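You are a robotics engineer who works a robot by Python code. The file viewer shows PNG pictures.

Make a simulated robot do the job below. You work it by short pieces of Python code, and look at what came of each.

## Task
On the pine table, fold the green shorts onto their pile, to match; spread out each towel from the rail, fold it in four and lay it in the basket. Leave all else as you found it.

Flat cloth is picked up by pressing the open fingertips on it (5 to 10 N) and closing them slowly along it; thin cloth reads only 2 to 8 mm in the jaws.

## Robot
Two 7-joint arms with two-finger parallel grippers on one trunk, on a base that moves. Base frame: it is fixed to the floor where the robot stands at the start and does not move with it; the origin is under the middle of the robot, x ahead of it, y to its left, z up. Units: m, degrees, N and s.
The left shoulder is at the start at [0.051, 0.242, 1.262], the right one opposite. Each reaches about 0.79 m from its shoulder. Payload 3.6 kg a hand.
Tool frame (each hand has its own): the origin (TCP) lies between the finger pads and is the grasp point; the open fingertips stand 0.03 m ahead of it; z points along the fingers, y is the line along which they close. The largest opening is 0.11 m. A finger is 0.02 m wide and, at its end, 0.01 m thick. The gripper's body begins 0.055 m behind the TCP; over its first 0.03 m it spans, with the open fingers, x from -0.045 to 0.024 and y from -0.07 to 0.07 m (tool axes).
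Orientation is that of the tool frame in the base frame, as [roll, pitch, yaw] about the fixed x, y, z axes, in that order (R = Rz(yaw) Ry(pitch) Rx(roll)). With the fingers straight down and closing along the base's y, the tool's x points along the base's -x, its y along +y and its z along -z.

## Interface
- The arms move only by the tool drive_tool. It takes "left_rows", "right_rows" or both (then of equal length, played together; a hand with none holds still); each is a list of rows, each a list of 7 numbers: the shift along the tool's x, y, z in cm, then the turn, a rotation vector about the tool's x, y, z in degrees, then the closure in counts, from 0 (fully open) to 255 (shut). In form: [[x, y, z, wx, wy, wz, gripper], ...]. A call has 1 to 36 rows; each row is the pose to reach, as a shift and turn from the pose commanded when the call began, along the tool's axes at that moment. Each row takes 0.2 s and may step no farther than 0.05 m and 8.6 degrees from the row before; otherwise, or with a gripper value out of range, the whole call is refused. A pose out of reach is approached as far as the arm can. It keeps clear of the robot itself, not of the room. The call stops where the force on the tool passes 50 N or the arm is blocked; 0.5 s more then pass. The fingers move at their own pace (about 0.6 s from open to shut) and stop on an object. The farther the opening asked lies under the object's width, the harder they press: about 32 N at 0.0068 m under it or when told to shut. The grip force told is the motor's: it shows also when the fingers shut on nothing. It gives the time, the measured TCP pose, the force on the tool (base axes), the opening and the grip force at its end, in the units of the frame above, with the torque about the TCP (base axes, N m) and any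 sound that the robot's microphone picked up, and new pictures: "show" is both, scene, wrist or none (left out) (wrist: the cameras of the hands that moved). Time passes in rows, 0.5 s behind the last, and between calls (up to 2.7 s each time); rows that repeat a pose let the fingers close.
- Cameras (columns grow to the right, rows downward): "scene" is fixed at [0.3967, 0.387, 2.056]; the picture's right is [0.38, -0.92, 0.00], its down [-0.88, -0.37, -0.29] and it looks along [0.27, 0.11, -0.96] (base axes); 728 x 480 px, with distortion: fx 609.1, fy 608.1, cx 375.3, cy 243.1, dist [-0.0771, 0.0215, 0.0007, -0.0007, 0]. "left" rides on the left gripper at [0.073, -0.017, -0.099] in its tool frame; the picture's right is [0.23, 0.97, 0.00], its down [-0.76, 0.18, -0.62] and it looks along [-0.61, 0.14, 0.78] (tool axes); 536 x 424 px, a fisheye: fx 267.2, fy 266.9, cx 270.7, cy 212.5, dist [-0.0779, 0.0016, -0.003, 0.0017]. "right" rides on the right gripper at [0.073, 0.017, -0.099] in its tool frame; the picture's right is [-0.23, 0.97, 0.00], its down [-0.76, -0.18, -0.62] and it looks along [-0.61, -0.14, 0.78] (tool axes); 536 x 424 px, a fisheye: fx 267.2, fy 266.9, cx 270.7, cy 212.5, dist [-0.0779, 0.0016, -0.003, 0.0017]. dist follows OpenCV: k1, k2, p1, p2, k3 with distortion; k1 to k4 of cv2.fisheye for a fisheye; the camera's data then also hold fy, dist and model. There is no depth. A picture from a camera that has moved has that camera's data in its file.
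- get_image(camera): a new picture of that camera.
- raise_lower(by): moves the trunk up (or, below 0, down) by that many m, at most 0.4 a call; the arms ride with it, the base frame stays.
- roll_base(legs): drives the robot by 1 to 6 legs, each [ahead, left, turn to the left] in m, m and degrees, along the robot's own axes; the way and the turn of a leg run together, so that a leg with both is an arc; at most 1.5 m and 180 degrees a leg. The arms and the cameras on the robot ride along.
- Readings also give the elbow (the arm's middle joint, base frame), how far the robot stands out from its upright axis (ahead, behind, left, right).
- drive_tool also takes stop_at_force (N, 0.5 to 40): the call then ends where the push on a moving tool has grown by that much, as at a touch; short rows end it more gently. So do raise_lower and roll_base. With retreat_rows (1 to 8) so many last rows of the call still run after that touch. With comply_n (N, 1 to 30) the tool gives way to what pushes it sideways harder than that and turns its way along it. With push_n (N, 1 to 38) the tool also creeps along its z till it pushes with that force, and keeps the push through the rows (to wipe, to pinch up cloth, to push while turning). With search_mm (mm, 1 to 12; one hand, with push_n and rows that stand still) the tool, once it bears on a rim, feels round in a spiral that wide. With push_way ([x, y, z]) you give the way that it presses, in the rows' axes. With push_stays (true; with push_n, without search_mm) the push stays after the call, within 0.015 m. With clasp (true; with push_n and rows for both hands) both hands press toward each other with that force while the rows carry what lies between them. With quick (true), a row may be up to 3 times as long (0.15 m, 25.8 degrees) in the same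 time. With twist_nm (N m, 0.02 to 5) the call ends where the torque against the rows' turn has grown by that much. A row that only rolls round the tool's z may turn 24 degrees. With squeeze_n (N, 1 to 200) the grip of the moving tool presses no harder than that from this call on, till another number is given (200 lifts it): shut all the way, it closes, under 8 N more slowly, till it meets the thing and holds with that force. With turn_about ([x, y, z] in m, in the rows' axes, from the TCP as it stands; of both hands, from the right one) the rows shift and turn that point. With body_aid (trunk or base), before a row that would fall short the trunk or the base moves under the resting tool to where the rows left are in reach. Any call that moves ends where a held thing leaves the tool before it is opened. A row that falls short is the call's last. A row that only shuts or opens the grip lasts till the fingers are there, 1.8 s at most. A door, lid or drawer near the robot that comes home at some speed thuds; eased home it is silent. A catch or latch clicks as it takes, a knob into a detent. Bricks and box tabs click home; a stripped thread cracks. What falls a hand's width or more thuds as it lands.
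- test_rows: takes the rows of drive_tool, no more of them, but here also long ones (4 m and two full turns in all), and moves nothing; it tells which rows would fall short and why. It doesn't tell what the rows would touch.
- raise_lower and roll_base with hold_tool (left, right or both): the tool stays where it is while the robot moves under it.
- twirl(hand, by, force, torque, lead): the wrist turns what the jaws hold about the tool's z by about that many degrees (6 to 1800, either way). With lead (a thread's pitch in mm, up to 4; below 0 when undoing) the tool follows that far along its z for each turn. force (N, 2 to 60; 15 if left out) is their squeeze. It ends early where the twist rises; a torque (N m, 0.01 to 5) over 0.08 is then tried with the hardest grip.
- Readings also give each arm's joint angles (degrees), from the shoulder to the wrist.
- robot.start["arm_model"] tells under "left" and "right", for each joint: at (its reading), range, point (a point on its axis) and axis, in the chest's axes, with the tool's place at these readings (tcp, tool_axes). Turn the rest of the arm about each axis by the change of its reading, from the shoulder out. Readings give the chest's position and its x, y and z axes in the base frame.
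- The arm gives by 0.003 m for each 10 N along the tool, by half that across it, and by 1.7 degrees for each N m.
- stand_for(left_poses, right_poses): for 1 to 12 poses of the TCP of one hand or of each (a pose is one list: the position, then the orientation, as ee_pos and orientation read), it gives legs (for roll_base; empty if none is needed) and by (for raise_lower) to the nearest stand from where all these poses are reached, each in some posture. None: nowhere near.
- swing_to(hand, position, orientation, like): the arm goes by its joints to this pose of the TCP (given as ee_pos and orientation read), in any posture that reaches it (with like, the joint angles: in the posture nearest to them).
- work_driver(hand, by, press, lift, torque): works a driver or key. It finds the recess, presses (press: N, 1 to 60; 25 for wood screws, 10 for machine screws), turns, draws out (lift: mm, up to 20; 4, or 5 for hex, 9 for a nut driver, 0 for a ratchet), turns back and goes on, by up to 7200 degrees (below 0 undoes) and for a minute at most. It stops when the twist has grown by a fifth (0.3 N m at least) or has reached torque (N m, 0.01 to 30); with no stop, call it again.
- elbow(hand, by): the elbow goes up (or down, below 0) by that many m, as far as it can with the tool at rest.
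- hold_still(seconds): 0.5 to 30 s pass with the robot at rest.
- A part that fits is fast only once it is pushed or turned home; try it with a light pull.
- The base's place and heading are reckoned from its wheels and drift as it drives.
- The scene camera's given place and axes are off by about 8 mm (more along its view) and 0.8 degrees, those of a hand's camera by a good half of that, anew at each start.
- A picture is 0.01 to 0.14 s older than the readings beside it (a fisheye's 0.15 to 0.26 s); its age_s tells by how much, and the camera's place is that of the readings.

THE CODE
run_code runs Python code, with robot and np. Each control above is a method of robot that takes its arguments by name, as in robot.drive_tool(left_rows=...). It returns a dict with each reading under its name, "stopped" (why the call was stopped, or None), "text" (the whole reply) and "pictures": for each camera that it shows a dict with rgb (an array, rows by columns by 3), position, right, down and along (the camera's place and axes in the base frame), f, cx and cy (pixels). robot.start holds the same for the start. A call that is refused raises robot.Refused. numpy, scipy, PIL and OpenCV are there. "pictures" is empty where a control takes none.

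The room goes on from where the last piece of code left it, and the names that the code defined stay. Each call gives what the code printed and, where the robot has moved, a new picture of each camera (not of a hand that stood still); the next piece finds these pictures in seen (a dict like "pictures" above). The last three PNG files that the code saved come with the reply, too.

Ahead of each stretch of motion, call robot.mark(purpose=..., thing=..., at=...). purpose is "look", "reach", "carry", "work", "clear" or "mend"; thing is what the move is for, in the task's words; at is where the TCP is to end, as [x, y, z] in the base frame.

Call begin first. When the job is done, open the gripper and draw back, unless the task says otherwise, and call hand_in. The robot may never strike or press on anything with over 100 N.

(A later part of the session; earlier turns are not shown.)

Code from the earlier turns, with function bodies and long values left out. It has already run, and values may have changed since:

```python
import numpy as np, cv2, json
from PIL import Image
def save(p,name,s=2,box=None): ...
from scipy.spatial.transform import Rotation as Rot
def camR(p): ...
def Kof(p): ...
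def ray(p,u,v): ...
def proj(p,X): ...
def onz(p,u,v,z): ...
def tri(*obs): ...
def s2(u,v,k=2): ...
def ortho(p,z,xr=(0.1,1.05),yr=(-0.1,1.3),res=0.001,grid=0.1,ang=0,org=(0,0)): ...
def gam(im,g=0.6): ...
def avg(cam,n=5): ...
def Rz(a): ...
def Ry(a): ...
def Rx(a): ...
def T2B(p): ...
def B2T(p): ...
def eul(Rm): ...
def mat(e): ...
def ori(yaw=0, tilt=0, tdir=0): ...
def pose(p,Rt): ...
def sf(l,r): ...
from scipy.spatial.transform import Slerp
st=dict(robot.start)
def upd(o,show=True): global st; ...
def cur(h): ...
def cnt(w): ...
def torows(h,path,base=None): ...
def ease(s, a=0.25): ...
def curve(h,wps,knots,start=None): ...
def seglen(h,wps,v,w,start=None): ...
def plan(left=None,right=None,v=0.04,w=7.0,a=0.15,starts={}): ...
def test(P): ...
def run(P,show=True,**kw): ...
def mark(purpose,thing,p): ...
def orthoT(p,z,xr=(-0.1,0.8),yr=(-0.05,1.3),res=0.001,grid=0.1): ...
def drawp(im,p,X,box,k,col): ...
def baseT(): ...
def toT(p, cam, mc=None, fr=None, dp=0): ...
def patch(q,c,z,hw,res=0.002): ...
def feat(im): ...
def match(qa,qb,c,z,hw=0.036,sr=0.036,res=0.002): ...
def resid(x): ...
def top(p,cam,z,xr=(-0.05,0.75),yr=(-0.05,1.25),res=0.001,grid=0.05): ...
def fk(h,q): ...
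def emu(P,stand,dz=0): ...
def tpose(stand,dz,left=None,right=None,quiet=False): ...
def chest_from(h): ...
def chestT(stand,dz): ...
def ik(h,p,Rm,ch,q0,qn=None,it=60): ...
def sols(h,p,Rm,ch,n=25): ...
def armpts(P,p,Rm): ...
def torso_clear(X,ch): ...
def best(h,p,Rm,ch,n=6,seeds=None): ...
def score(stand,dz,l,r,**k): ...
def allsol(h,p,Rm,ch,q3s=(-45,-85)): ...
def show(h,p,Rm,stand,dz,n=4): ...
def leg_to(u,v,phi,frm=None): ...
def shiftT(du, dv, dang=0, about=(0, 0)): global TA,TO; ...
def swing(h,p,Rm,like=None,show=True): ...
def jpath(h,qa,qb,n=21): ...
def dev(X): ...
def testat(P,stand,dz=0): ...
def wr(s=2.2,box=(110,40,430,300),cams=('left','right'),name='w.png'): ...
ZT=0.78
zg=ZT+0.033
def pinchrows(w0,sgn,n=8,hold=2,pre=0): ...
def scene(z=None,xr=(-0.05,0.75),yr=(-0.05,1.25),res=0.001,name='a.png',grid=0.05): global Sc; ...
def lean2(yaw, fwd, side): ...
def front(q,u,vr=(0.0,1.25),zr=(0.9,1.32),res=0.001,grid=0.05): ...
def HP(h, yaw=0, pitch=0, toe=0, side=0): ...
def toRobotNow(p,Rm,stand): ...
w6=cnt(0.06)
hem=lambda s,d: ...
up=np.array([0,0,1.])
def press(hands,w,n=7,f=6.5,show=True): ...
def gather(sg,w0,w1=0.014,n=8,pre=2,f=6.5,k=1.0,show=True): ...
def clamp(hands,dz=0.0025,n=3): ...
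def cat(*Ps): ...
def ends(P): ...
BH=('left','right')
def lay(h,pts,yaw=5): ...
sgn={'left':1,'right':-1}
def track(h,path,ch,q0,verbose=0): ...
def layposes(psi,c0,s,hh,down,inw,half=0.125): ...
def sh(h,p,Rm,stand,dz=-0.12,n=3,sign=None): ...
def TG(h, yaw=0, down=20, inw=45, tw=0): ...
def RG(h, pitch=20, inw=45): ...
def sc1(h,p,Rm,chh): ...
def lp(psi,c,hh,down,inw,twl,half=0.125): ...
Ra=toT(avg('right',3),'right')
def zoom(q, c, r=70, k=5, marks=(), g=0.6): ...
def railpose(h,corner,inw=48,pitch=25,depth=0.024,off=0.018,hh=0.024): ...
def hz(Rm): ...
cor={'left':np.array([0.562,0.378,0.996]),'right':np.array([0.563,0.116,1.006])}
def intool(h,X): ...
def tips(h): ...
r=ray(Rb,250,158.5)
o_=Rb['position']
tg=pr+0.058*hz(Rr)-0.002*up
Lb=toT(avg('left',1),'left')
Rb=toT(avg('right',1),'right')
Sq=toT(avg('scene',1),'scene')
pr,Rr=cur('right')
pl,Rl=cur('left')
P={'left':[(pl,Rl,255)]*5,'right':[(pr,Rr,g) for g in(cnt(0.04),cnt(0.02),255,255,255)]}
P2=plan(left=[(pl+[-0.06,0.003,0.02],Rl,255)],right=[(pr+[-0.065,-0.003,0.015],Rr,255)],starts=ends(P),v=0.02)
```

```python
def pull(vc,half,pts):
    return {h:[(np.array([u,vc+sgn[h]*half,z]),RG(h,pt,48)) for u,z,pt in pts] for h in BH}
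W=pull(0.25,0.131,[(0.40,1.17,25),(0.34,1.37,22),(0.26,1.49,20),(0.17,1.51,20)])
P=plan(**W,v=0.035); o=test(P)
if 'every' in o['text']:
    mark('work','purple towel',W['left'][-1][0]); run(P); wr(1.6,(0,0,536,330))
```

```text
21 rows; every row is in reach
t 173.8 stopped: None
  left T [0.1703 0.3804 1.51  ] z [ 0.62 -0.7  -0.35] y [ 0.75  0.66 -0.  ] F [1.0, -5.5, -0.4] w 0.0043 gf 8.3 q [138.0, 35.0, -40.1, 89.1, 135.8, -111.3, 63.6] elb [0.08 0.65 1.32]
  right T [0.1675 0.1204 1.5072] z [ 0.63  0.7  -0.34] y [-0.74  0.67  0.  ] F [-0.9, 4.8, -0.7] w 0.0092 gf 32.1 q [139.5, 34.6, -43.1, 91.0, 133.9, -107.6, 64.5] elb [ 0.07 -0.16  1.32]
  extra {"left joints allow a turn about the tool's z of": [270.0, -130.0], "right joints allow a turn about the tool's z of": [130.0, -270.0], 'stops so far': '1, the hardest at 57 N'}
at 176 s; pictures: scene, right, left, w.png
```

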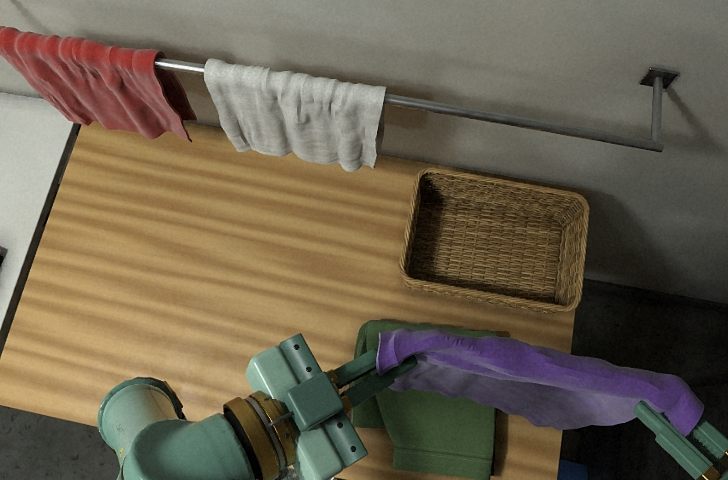

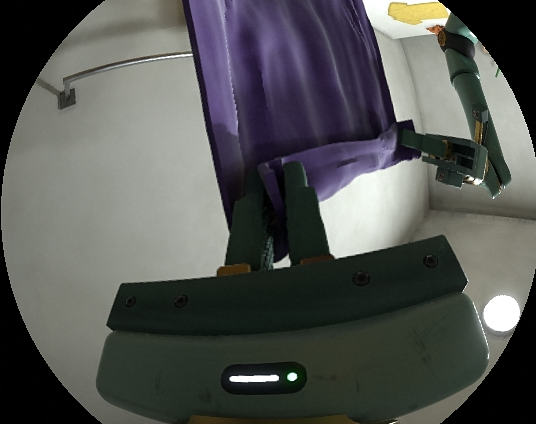

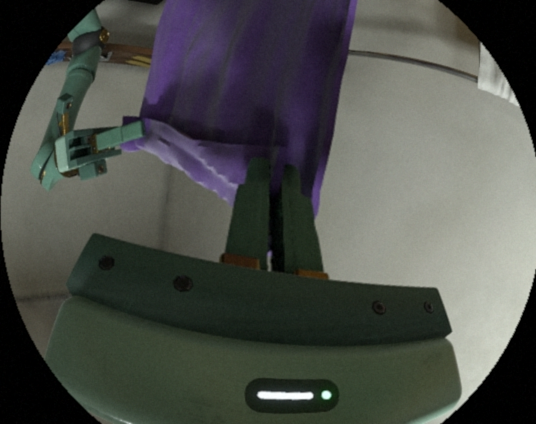

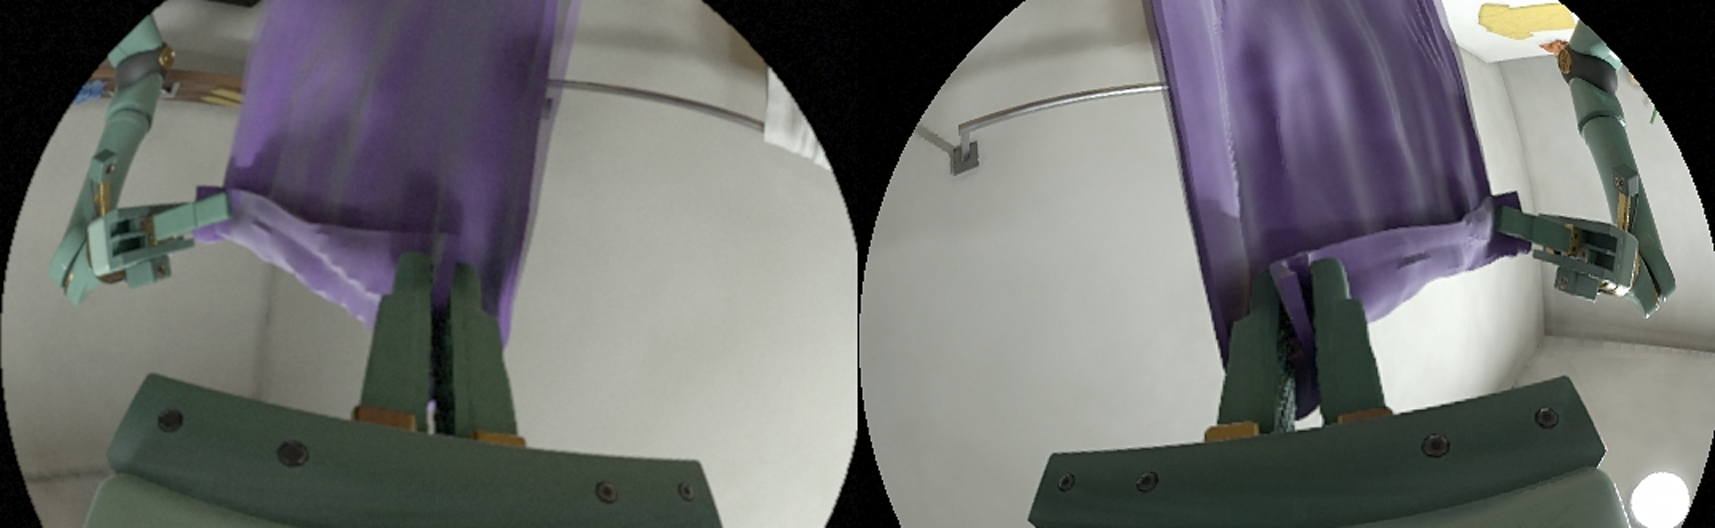

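```python
def pair(c,z,psi,down,inw,twl,half=0.104):
    l=Rz(psi)@[0,1,0]; out={}
    for h in BH:
        Rm=TG(h,psi,down,inw[h],twl if h=='left' else 0); out[h]=(np.r_[c,z]+sgn[h]*half*l-0.03*Rm[:,2],Rm)
    return out
def robot_to(stand,P):  # poses as they stand now -> where they are after a drive to stand
    u0,v0,h0=baseT(); M=Rz(stand[2]-h0)
    return {h:(M@(x[0]-[u0,v0,0])+[stand[0],stand[1],0],M@x[1],x[2]) for h,x in P.items()}
def fine(h_pairs,k=3):
    return {h:[x[h] for x in h_pairs] for h in BH}
def laypath(stand,uc,v0,v1,starts,half=0.104,psi=90):
    I=lambda a,b:{'left':a,'right':b}
    c0=(starts['left'][0]+starts['right'][0])/2; ph=stand[2]
    mid=np.array([uc,v0])*0.55+c0[:2]*0.45
    ps=[pair(mid,1.42,ph+0.55*(psi-ph),25,I(42,25),-6,half),pair((uc,v0),ZT+0.475,psi,33,I(35,5),-15,half)]
    for s,dn,tw in((0.25,50,-20),(0.5,68,-27),(0.75,85,-34),(1,100,-40)):
        ps.append(pair((uc,v0+(v1-v0)*s),ZT+0.475-0.46*s,psi,dn,I(35-10*s,5+5*s),tw,half))
    return plan(**fine(ps),starts=starts,v=0.033)
now={h:(*cur(h),255) for h in BH}
def tipsep(P): return [round(float(np.linalg.norm(a[0]+0.03*a[1][:,2]-b[0]-0.03*b[1][:,2])),3) for a,b in zip(P['left'],P['right'])]
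for stand,v0,v1 in(((-0.21,0.55,55),1.03,0.6),((-0.21,0.55,55),1.05,0.58),((-0.21,0.55,60),1.07,0.6),((-0.22,0.53,55),1.03,0.58)):
    P=laypath(stand,0.255,v0,v1,robot_to(stand,now)); print(stand,v0,v1,len(P['left']),testat(P,stand)[:420])
print(tipsep(P))
```

```text
(-0.21, 0.55, 55) 1.03 0.6 37 every row is in reach
(-0.21, 0.55, 55) 1.05 0.58 38 every row is in reach
(-0.21, 0.55, 60) 1.07 0.6 39 left hand would fall short: row 35, 36 (row 35: joint 2 at its end (1 is at the shoulder); short by 0.005 m and 0.0 degrees; no clear posture reaches the last pose from here; it does with the base -0.071 m ahead and -0.071 to the left; it does with the tool turned by [-15.0, 0.0, 3.0] degrees about the base axes; with body_aid the robot looks for a place from which the rows are in reach)
(-0.22, 0.53, 55) 1.03 0.58 38 every row is in reach
[0.218, 0.217, 0.215, 0.214, 0.212, 0.211, 0.209, 0.209, 0.208, 0.207, 0.207, 0.206, 0.206, 0.206, 0.207, 0.208, 0.208, 0.208, 0.208, 0.208, 0.208, 0.208, 0.208, 0.208, 0.208, 0.208, 0.208, 0.208, 0.208, 0.208, 0.208, 0.208, 0.208, 0.208, 0.208, 0.208, 0.208, 0.208]
at 178 s; pictures: scene
```

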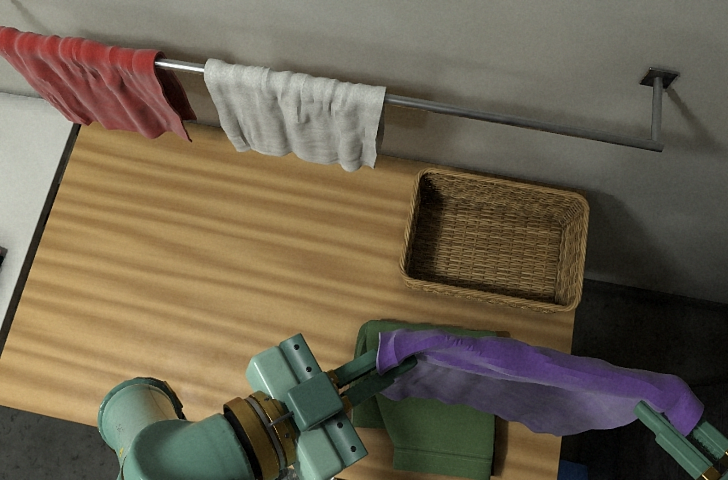

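```python
def legs_to(u,v,phi,n=2):
    a=np.array(baseT()); b=np.array([u,v,phi]); return [leg_to(*(a+(b-a)*(i+1)/n),frm=tuple(a+(b-a)*i/n)) for i in range(n)]
SL=(-0.212,0.55,55)
mark('carry','purple towel',(-0.1,0.93,1.51))
run(plan(**{h:[(cur(h)[0]-[0,0.004*sgn[h],0],cur(h)[1],255)] for h in BH}),False)
o=upd(robot.roll_base(legs=legs_to(*SL))); print(baseT(),st['chest axes'][0])
now={h:(*cur(h),255) for h in BH}
P=laypath(baseT(),0.255,1.05,0.58,now); o=test(P)
```

```text
t 182.4 stopped: None
  left T [-0.1034  0.9292  1.5119] z [ 0.93  0.11 -0.34] y [-0.11  0.99  0.01] F [0.8, -0.4, -0.6] w 0.004 gf 7.4 q [135.4, 40.2, -37.9, 91.4, 137.9, -111.4, 62.0] elb [-0.4   1.02  1.3 ]
  right T [0.101  0.7793 1.5081] z [-0.2   0.92 -0.33] y [-0.98 -0.22 -0.01] F [0.2, 0.4, -0.6] w 0.0099 gf 31.9 q [141.0, 29.3, -45.4, 90.6, 130.0, -106.1, 66.5] elb [0.26 0.56 1.34]
  extra {'stops so far': '1, the hardest at 57 N'}
(np.float64(-0.21586598552150413), np.float64(0.5434695182338213), np.float64(54.7100489852083)) [0.3951, 0.8989, -0.1896]
39 rows; every row is in reach
at 183 s; pictures: scene, right, left
```

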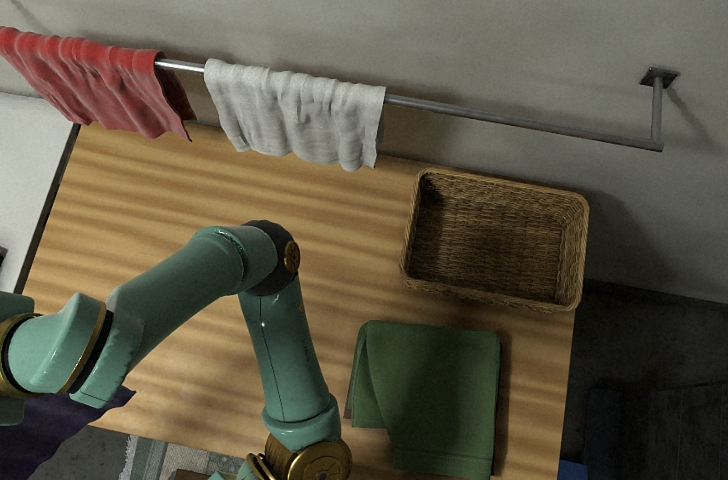

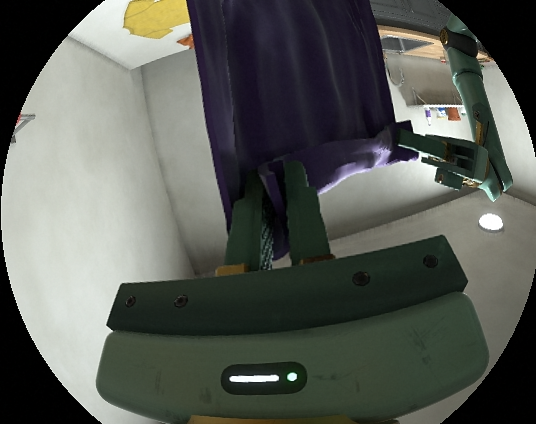

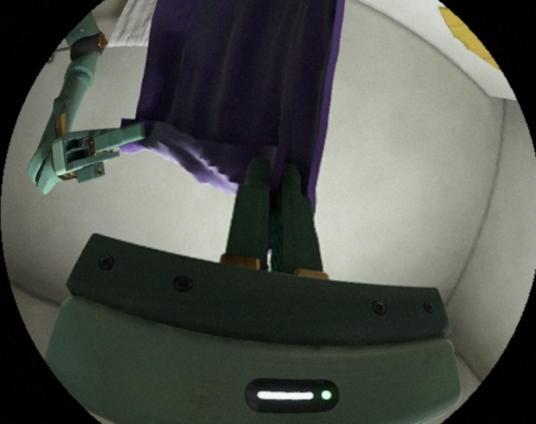

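```python
I=lambda a,b:{'left':a,'right':b}
def layA(uc,v0,half=0.104,psi=90,z=0.485):
    c0=(cur('left')[0]+cur('right')[0])/2; ph=baseT()[2]; mid=np.array([uc,v0])*0.55+c0[:2]*0.45
    return plan(**fine([pair(mid,max(0.5*(c0[2]+ZT+z)+0.03,ZT+z),ph+0.55*(psi-ph),25,I(42,25),-6,half),pair((uc,v0),ZT+z,psi,33,I(35,5),-15,half)]),v=0.033)
def layB(uc,v0,v1,half=0.104,psi=90,z=0.485,zend=0.018):
    return plan(**fine([pair((uc,v0+(v1-v0)*s),ZT+z-(z-zend)*s,psi,dn,I(35-10*s,5+5*s),tw,half) for s,dn,tw in((0.25,50,-20),(0.5,68,-27),(0.75,85,-34),(1,100,-40))]),v=0.03)
P=layA(0.255,1.05); o=test(P)
if 'every' in o['text']:
    mark('carry','purple towel',P['left'][-1][0]); run(P); wr(1.6,(0,0,536,330))
```

```text
16 rows; every row is in reach
t 191.1 stopped: None
  left T [0.1267 1.0372 1.2769] z [ 0.73  0.52 -0.44] y [-0.67  0.68 -0.31] F [1.0, 0.0, 0.0] w 0.004 gf 6.6 q [114.1, 24.7, -66.6, 99.1, 82.4, -93.6, 103.3] elb [-0.28  1.05  1.22]
  right T [0.3605 1.0272 1.2807] z [-0.09  0.84 -0.54] y [-1.   -0.07  0.04] F [-0.4, -0.2, -0.9] w 0.0099 gf 32.3 q [110.6, 18.3, -46.0, 47.2, 103.1, -89.5, 13.3] elb [0.27 0.67 1.21]
  extra {"left joints allow a turn about the tool's z of": [270.0, -70.0], "right joints allow a turn about the tool's z of": [160.0, -180.0], 'stops so far': '1, the hardest at 57 N'}
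at 194 s; pictures: scene, right, left, w.png
```

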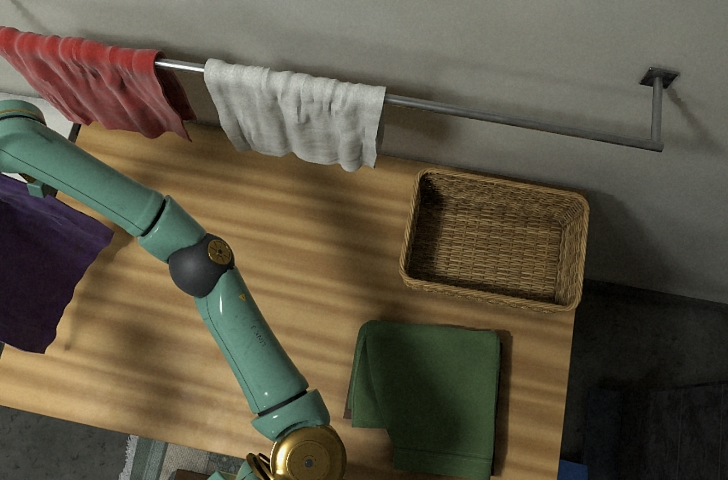

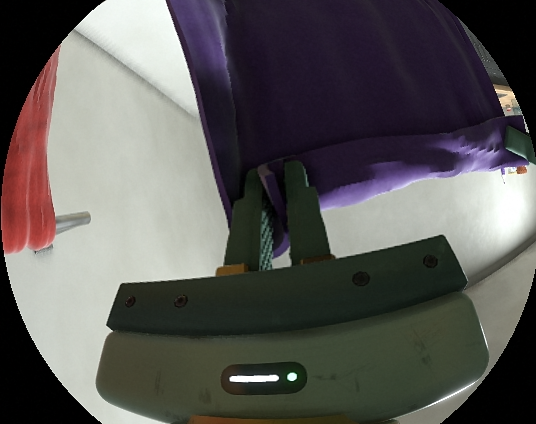

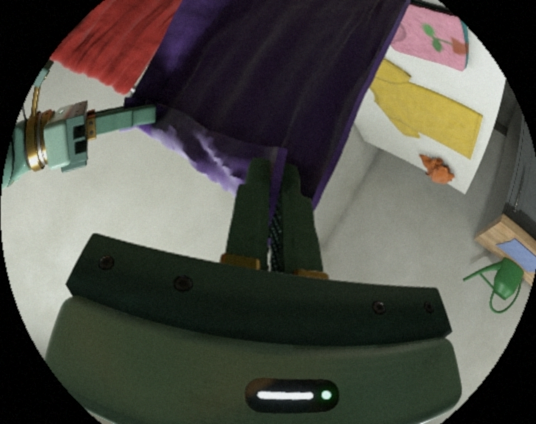

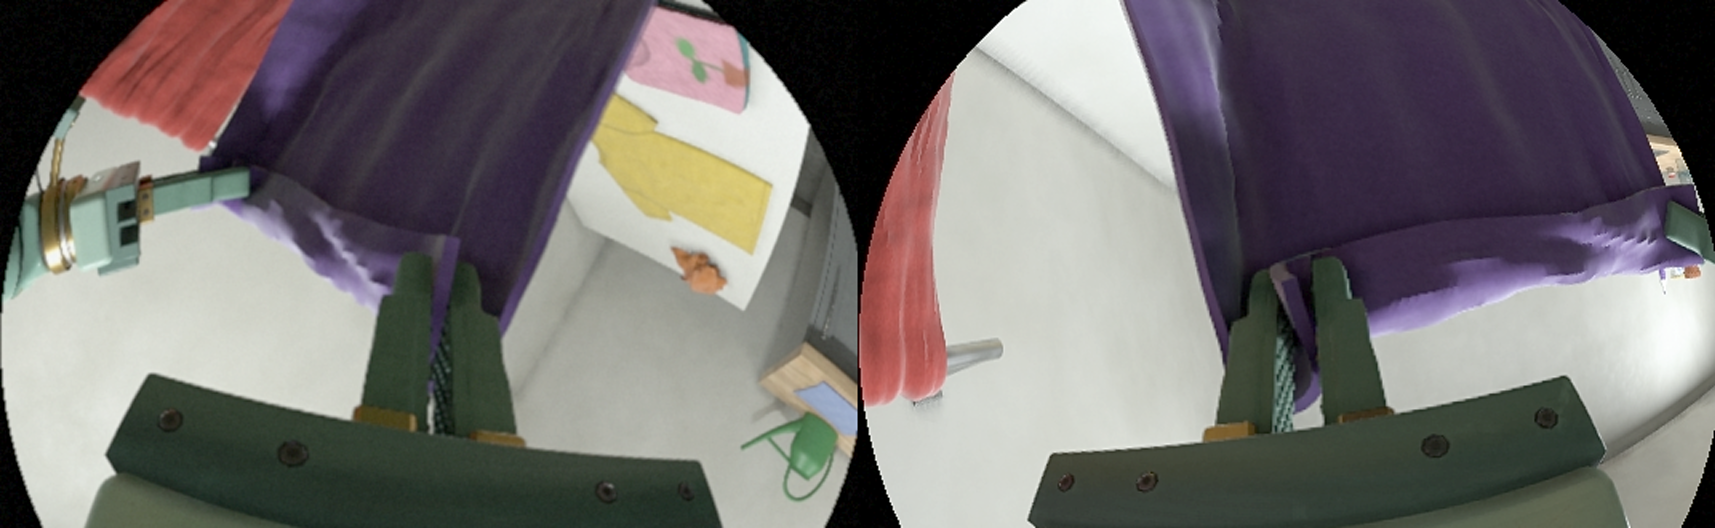

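```python
Sq=toT(avg('scene',1),'scene')
for z in(0.79,0.82,0.85): print(z,onz(Sq,113,232,z).round(3),onz(Sq,44,353,z).round(3))
def layB(uc,v0,v1,half=0.104,psi=90,z=0.455,zend=0.018,k=1.0):
    return plan(**fine([pair((uc,v0+(v1-v0)*s),ZT+z-(z-zend)*s,psi,dn,I(35-10*s,5+5*s),tw,half) for s,dn,tw in((0.02,37,-16),(0.25,52,-20),(0.5,68,-27),(0.75,85,-34),(1,100,-40))]),v=0.03)
P=layB(0.255,1.05,0.58); o=test(P)
if 'every' in o['text']:
    mark('work','purple towel',P['left'][-1][0]); run(P); scene(); wr(1.6,(0,0,536,330))
```

```text
0.79 [0.408 1.017 0.79 ] [0.125 1.083 0.79 ]
0.82 [0.401 1.001 0.82 ] [0.125 1.066 0.82 ]
0.85 [0.394 0.986 0.85 ] [0.125 1.049 0.85 ]
26 rows; every row is in reach
t 200.6 stopped: None
  left T [0.1446 0.589  0.8268] z [ 0.22 -0.39 -0.89] y [-0.74  0.53 -0.42] F [0.5, 0.7, 0.5] w 0.004 gf 7.2 q [71.2, -17.0, -95.4, 88.8, 86.9, -76.5, 124.5] elb [-0.12  0.89  0.99]
  right T [0.3632 0.582  0.8299] z [-0.17 -0.17 -0.97] y [-0.99  0.03  0.17] F [-0.5, 0.3, -0.3] w 0.0099 gf 31.8 q [60.2, 79.9, -67.0, 110.1, 118.9, -106.5, 29.0] elb [0.32 0.36 1.09]
  extra {"left joints allow a turn about the tool's z of": [290.0, -50.0], "right joints allow a turn about the tool's z of": [150.0, -190.0], 'stops so far': '1, the hardest at 57 N'}
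at 201 s; pictures: scene, right, left, a.png, w.png
```

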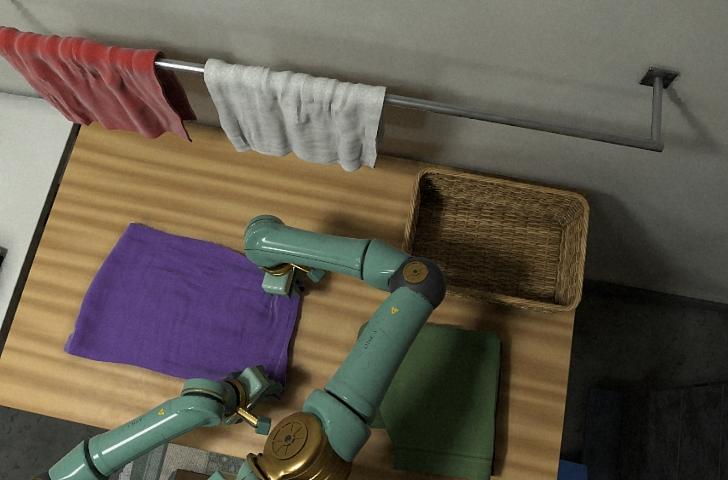

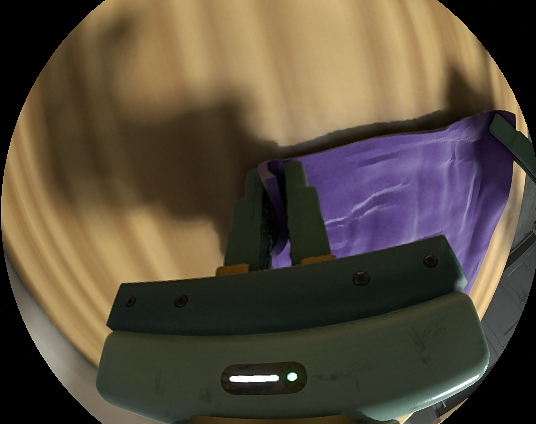

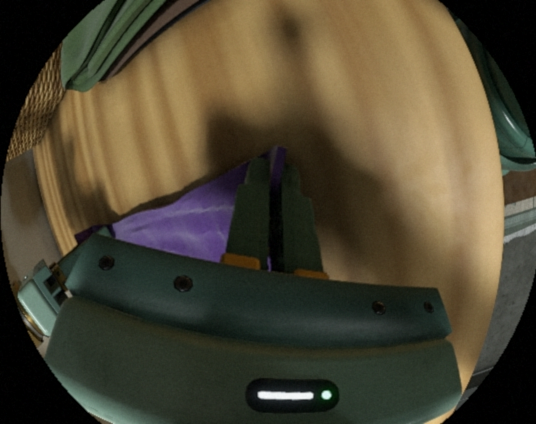

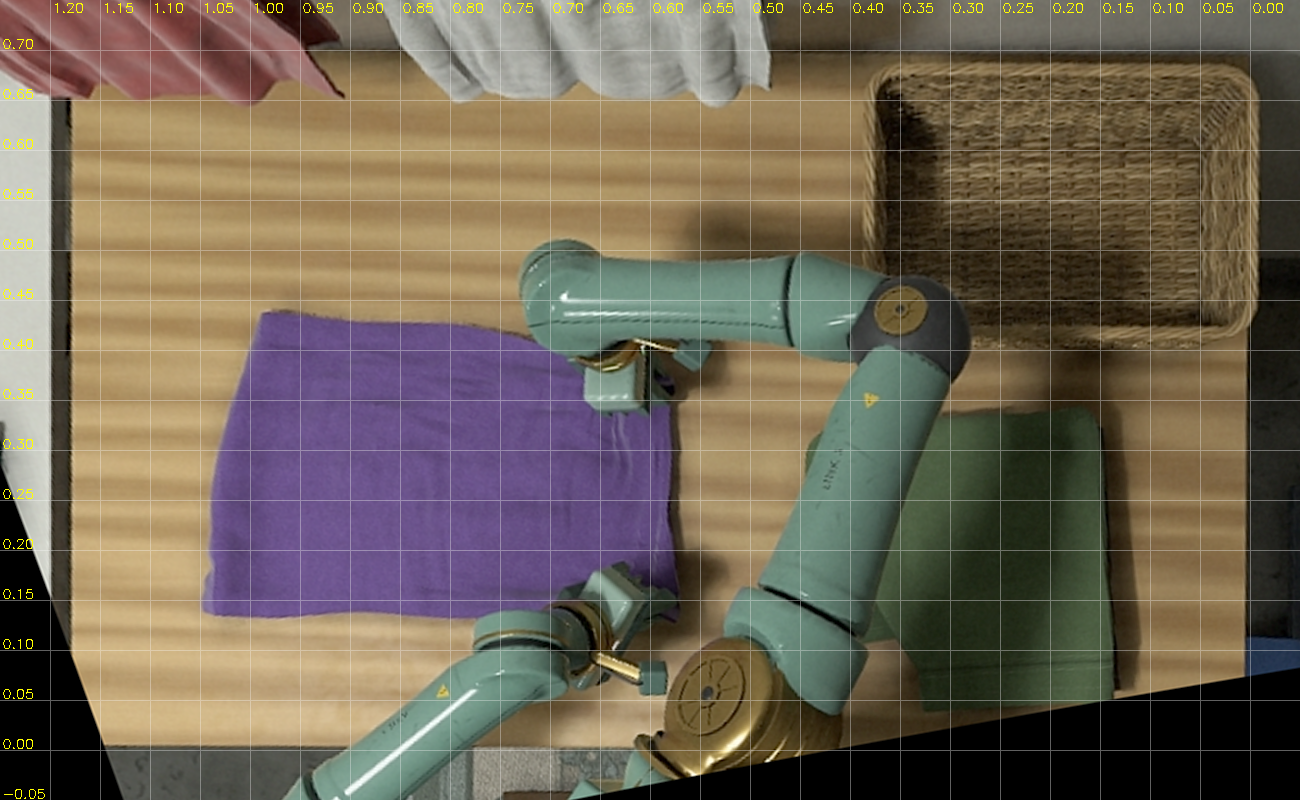

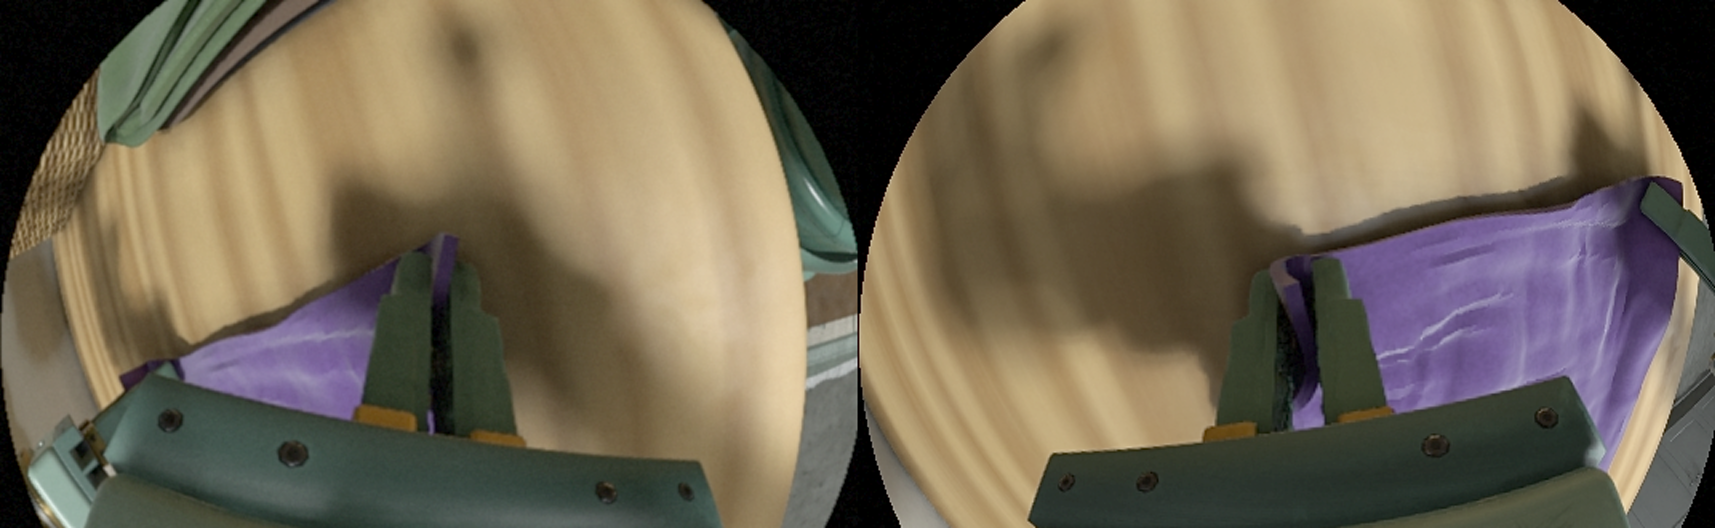

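```python
Sc=avg('scene',6)
Image.fromarray(gam(top(Sc,'scene',ZT+0.004,(0.08,0.5),(0.52,1.12),0.0005,0.05),0.6)).save('a.png')
```

```text
at 201 s; pictures: a.png
```

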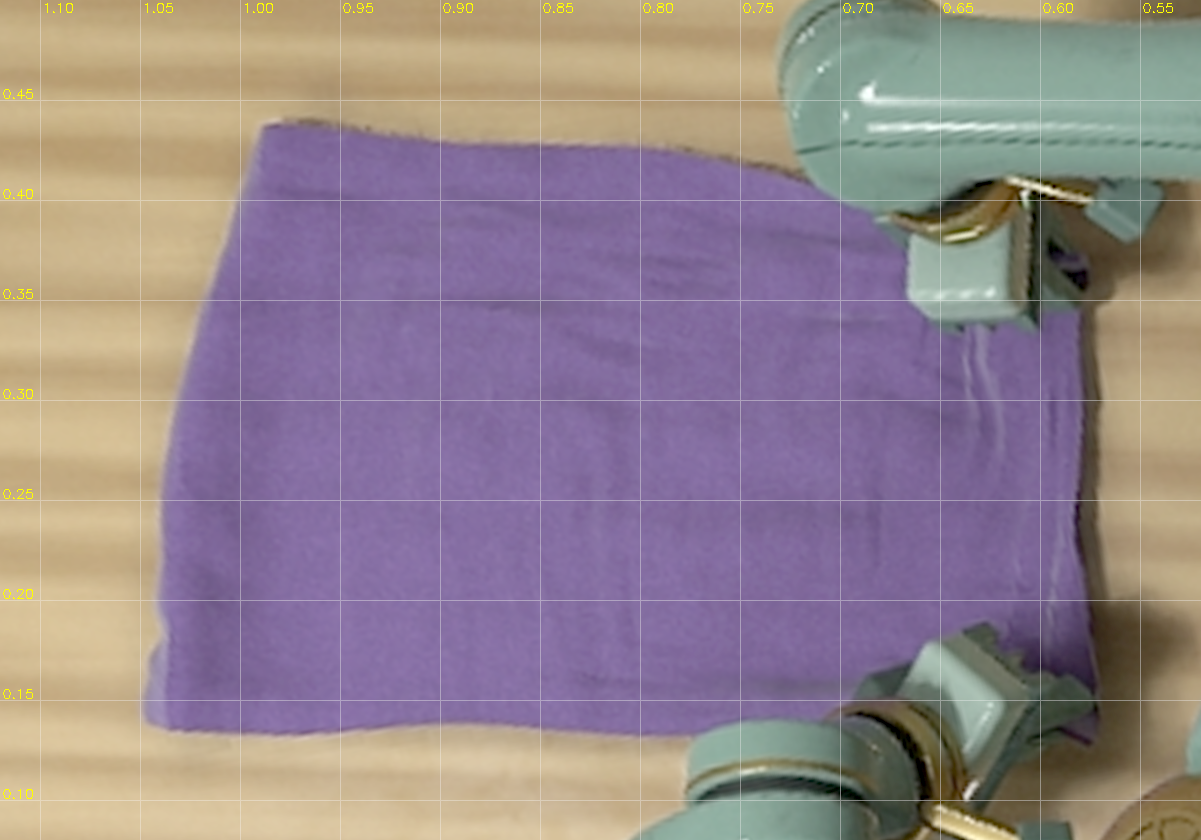

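```python
u0,v0,h0=baseT()
mark('mend','purple towel',cur('left')[0]-[0,0.08,0])
o=upd(robot.roll_base(legs=[leg_to(u0-0.004,v0-0.08,h0)])); print(baseT())
Sc=avg('scene',4)
Image.fromarray(gam(top(Sc,'scene',ZT+0.004,(0.08,0.5),(0.42,1.12),0.0006,0.05),0.6)).save('a.png')
```

```text
t 202.2 stopped: None
  left T [0.1415 0.5108 0.8266] z [ 0.22 -0.4  -0.89] y [-0.74  0.53 -0.42] F [0.6, 0.4, 0.0] w 0.004 gf 7.4 q [70.9, -16.3, -94.4, 86.9, 88.7, -76.3, 121.4] elb [-0.12  0.82  0.99]
  right T [0.3605 0.5027 0.8302] z [-0.17 -0.17 -0.97] y [-0.99  0.03  0.16] F [-0.8, -0.3, -0.4] w 0.0099 gf 32.2 q [60.9, 77.3, -67.1, 107.1, 119.7, -108.8, 29.5] elb [0.32 0.29 1.08]
  extra {'stops so far': '1, the hardest at 57 N'}
(np.float64(-0.21495583863795753), np.float64(0.46425852384131056), np.float64(54.8100489852083))
at 202 s; pictures: scene, right, left, a.png
```

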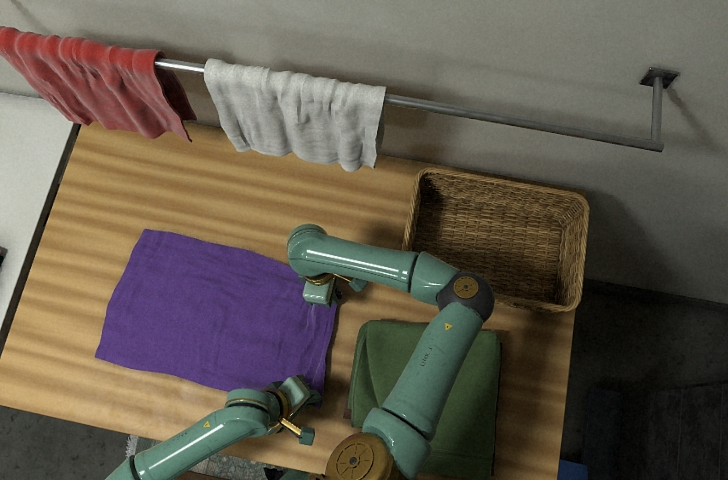

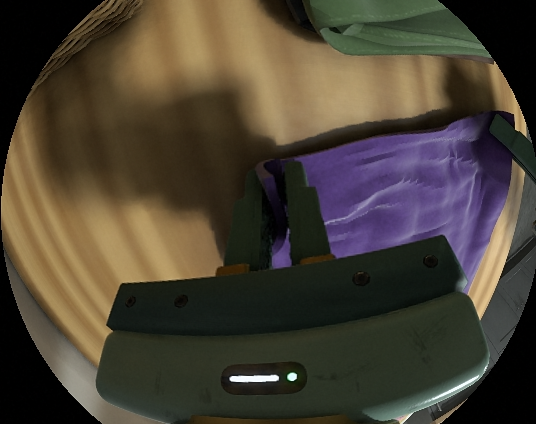

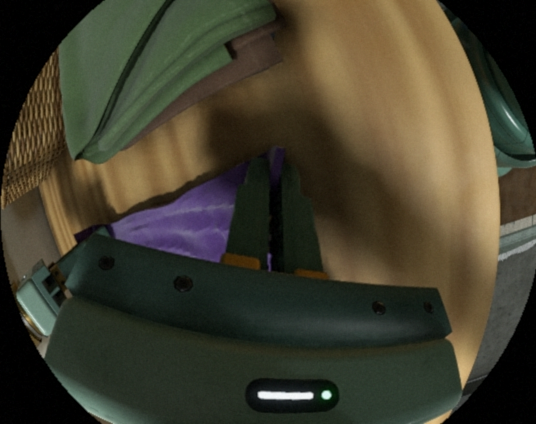

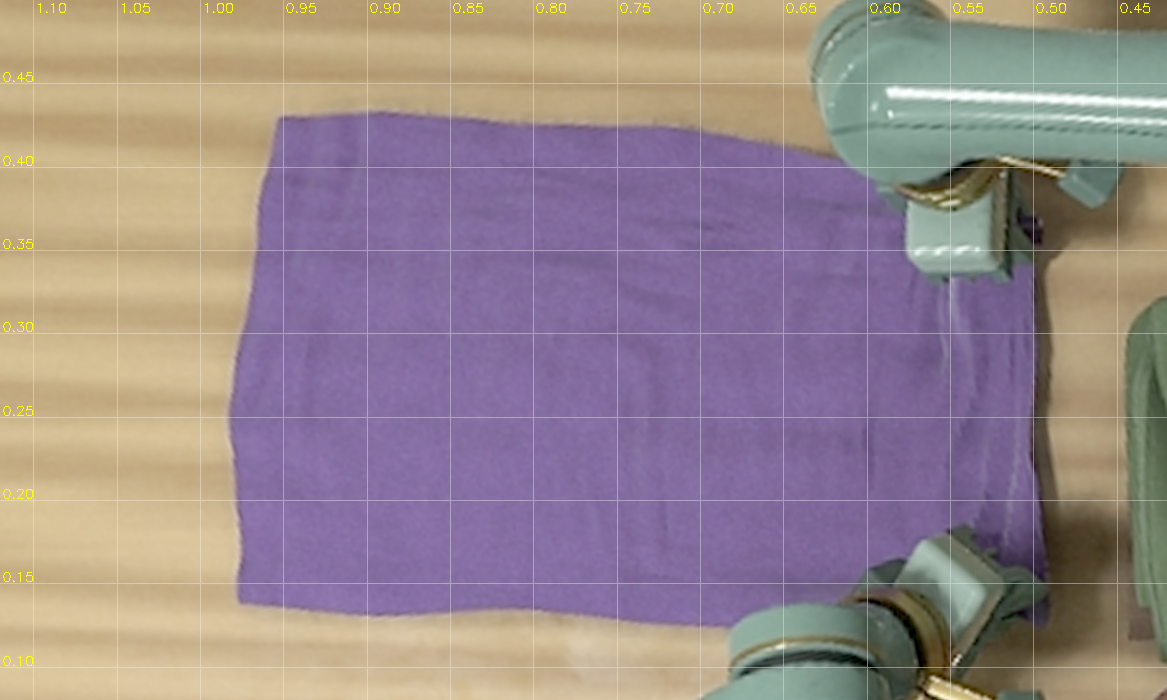

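```python
w45=cnt(0.045)
def release_to_ready(SF,vl,vr,uedge):
    e={h:cur(h) for h in BH}; out={'left':np.array([-1.,0,0]),'right':np.array([1.,0,0])}
    rd={'left':toRobotNow((uedge+0.035,vl,zg+0.075),HP('left',0,6),SF),'right':toRobotNow((uedge+0.035,vr,zg+0.075),HP('right',0,6),SF)}
    W={}
    for h in BH:
        p,Rm=e[h]; mid=Slerp([0,1],Rot.from_matrix([Rm,rd[h][1]]))(0.15).as_matrix()
        W[h]=[(p+0.003*out[h],Rm,cnt(0.025)),(p+0.016*out[h]+0.004*up,Rm,cnt(0.04)),(p+0.025*out[h]+[0,0.015,0.06],mid,w45),(*rd[h],w45)]
    return plan(**W,v=0.035,w=8,a=0.12)
SF=(-0.225,0.752,0)
P=release_to_ready(SF,0.94,0.535,0.13); o=test(P)
if 'every' in o['text']:
    mark('clear','purple towel',P['left'][-1][0]); run(P); scene(name='b.png')
    mark('reach','purple towel',(0.165,0.94,zg+0.075)); upd(robot.roll_base(legs=legs_to(*SF))); print(baseT(),st['chest axes'][0])
    Sc=avg('scene',3); Lb=avg('left',3); Rb=avg('right',3)
    def three(xr=(0.05,0.5),yr=(0.42,1.1),z=None,res=0.0011,name='a.png'):
        z=ZT+0.004 if z is None else z
        ims=[gam(top(p,c,z,xr,yr,res,0.05),0.65) for p,c in((Lb,'left'),(Rb,'right'),(Sc,'scene'))]
        Image.fromarray(np.vstack([np.hstack(ims[:2]),np.hstack([ims[2],0*ims[2]])])).save(name)
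    three()
```

```text
20 rows; every row is in reach
t 208.3 stopped: None
  left T [-0.145   0.8905  0.8885] z [ 0.05  0.09 -0.99] y [0.57 0.82 0.1 ] F [-0.1, -0.3, 0.2] w 0.0452 gf 0.0 q [78.6, 55.7, -81.4, 130.0, 103.2, -106.4, 17.6] elb [-0.45  0.97  1.06]
  right T [0.1871 0.6583 0.8885] z [ 0.06  0.09 -0.99] y [-0.57 -0.82 -0.11] F [0.1, -0.1, -0.3] w 0.0449 gf 0.0 q [71.7, 48.8, -71.1, 129.2, 109.9, -123.0, 27.2] elb [0.32 0.44 1.04]
  extra {"left joints allow a turn about the tool's z of": [220.0, -150.0], "right joints allow a turn about the tool's z of": [150.0, -210.0], 'stops so far': '1, the hardest at 57 N'}
t 212.1 stopped: None
  left T [0.1632 0.9431 0.8876] z [ 0.1  -0.   -0.99] y [0.99 0.01 0.1 ] F [-0.4, 0.1, -0.1] w 0.0452 gf 0.1 q [80.9, 51.9, -83.9, 132.9, 103.7, -109.3, 25.7] elb [0.06 1.22 1.07]
  right T [0.1688 0.5384 0.8885] z [ 0.1  -0.   -0.99] y [-0.99 -0.01 -0.1 ] F [0.0, 0.2, 0.0] w 0.0449 gf 0.1 q [67.4, 54.8, -68.1, 133.1, 106.4, -118.8, 22.6] elb [0.04 0.27 1.03]
  extra {'stops so far': '1, the hardest at 57 N'}
(np.float64(-0.22658756811402933), np.float64(0.7512900602086503), np.float64(0.31004898520829904)) [0.9607, 0.199, -0.1936]
at 212 s; pictures: scene, right, left, b.png, a.png
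```

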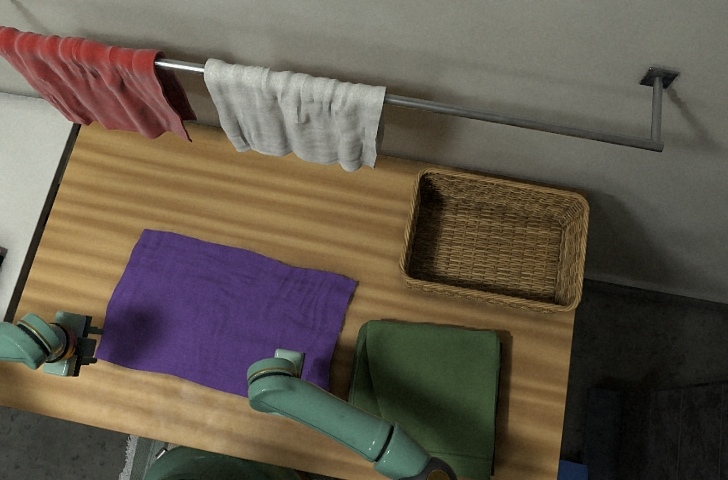

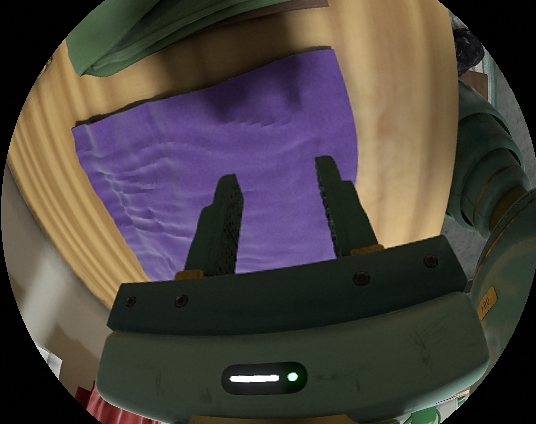

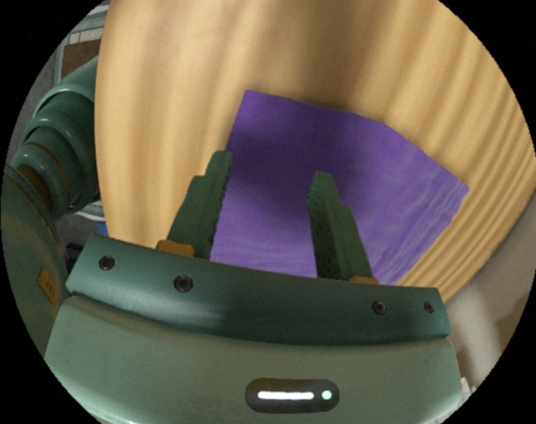

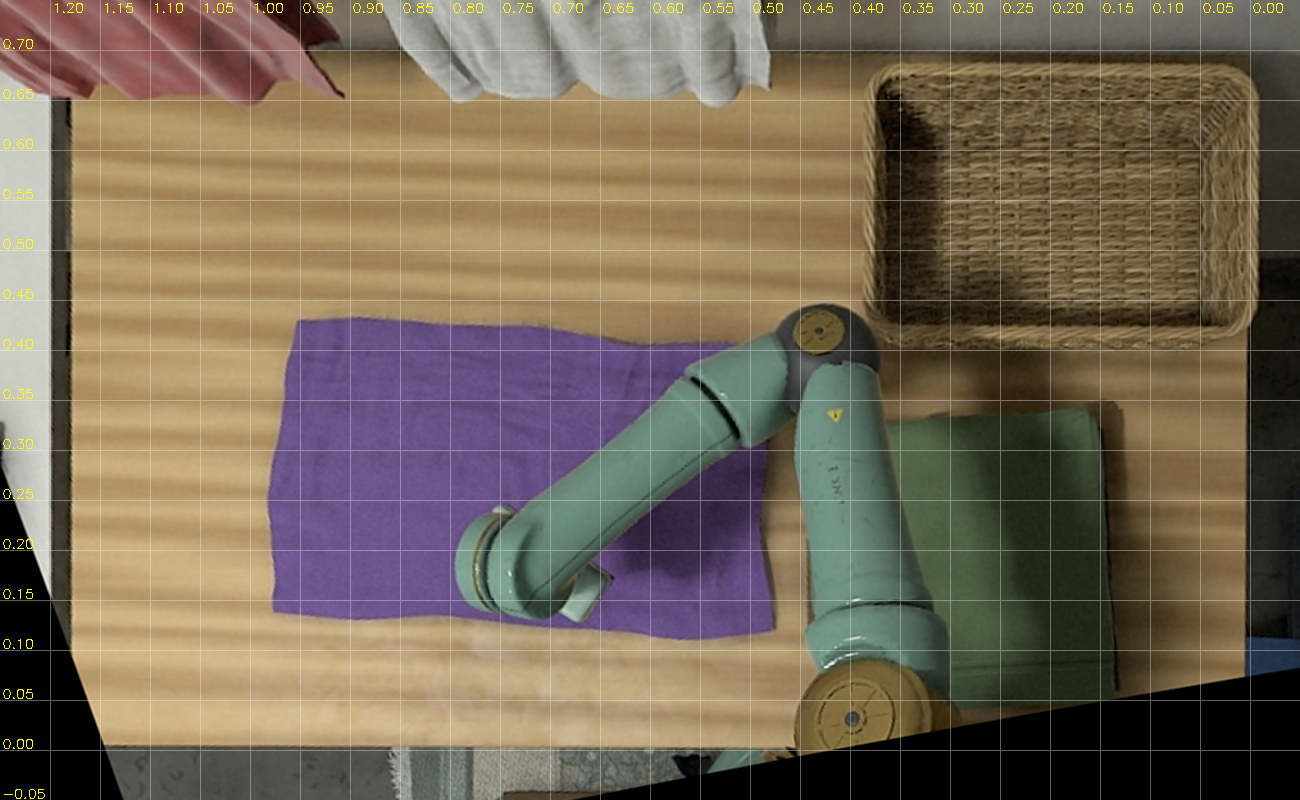

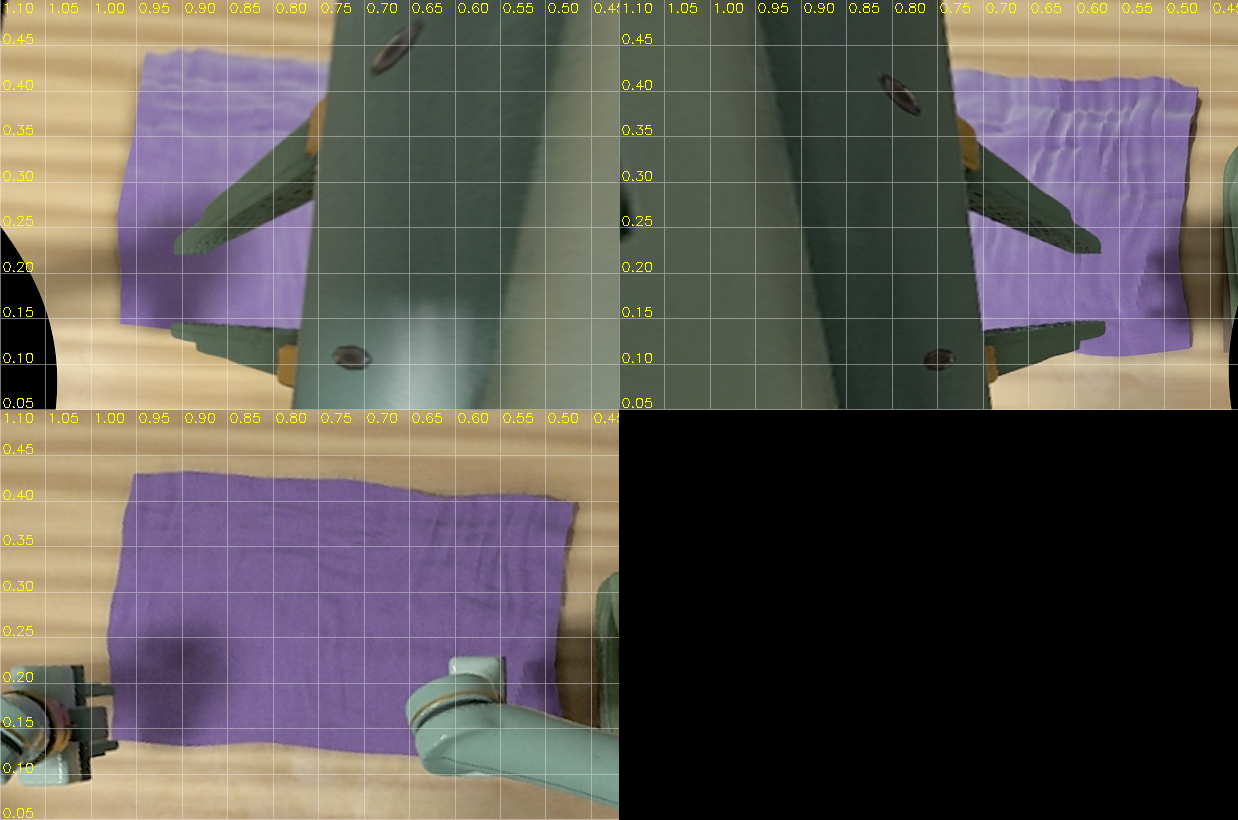

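```python
shiftT(0.002,-0.008)
OFF={'left':np.array([0.0035,0,0]),'right':np.array([-0.0035,0,0])}
def pinch2(edge,thing,yaw=0,w=0.045,out=0.01,lean=4,w1=0.015):
    f=Rz(yaw)@[1,0,0]
    g={h:np.r_[edge[h],zg]+OFF[h]+(w/2-out-0.002)*f for h in BH}
    P=plan(**{h:[(g[h]+0.035*up,HP(h,yaw,lean),cnt(w)),(g[h]+0.008*up,HP(h,yaw,lean),cnt(w))] for h in BH},v=0.025); o=test(P)
    if 'every' not in o['text']: return None
    mark('reach',thing,g['left']); o=run(P,False); o=press(BH,w,6)
    if o['stopped']: return o
    mark('work',thing,g['left']+0.015*f); o=gather({'left':1,'right':-1},w,w1,n=6,pre=2)
    if o['stopped'] and 'left the tool' not in o['stopped']: return o
    return run(clamp(BH,0.001,3))
o=pinch2({'left':(0.135,0.942),'right':(0.115,0.511)},'purple towel',-2.5); wr()
```

```text
5 rows; every row is in reach
t 215.7 stopped: None
  left T [0.1474 0.9421 0.8126] z [ 0.07 -0.   -1.  ] y [ 1.   -0.04  0.07] F [-0.5, 0.0, 8.1] w 0.0449 gf 0.1 q [69.9, 48.9, -86.9, 127.8, 89.6, -103.1, 19.0] elb [0.05 1.22 1.02]
  right T [0.1204 0.5097 0.8123] z [ 0.07 -0.   -1.  ] y [-1.    0.04 -0.07] F [0.7, 0.8, 6.6] w 0.0446 gf 0.2 q [51.2, 63.4, -69.1, 134.8, 86.6, -104.0, 13.6] elb [-0.02  0.25  1.02]
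  extra {'left_mean force': [0.01, -0.02, 2.1], 'right_mean force': [0.15, 0.16, 1.87], "left joints allow a turn about the tool's z of": [190.0, -150.0], "right joints allow a turn about the tool's z of": [150.0, -180.0], 'stops so far': '1, the hardest at 57 N'}
t 217.7 stopped: None
  left T [0.1616 0.9408 0.8132] z [ 0.07  0.   -1.  ] y [ 1.   -0.04  0.07] F [-2.4, -0.9, 7.0] w 0.0135 gf 0.2 q [70.7, 47.7, -86.4, 125.1, 90.5, -103.0, 17.2] elb [0.06 1.22 1.02]
  right T [0.1345 0.5095 0.8127] z [ 0.07  0.   -1.  ] y [-1.    0.04 -0.07] F [-1.9, -0.4, 5.7] w 0.0145 gf 0.0 q [52.3, 62.3, -68.3, 132.2, 87.9, -103.6, 11.5] elb [-0.02  0.26  1.02]
  extra {"left joints allow a turn about the tool's z of": [190.0, -150.0], "right joints allow a turn about the tool's z of": [160.0, -180.0], 'stops so far': '1, the hardest at 57 N'}
t 218.6 stopped: None
  left T [0.1626 0.9413 0.8139] z [ 0.07 -0.01 -1.  ] y [ 1.   -0.04  0.07] F [0.6, -1.5, 4.1] w 0.0043 gf 31.6 q [70.6, 48.1, -86.1, 125.2, 90.3, -102.4, 16.6] elb [0.06 1.22 1.02]
  right T [0.1354 0.5094 0.8132] z [ 0.07 -0.   -1.  ] y [-1.    0.04 -0.07] F [0.1, 0.8, 4.2] w 0.0063 gf 4.8 q [52.4, 62.2, -68.5, 132.3, 87.8, -104.2, 12.1] elb [-0.02  0.26  1.02]
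  extra {'left_mean force': [-0.77, -0.78, 4.9], 'right_mean force': [0.13, 0.53, 4.1], "left joints allow a turn about the tool's z of": [190.0, -150.0], "right joints allow a turn about the tool's z of": [160.0, -180.0], 'stops so far': '1, the hardest at 57 N'}
at 219 s; pictures: scene, right, left, w.png
```

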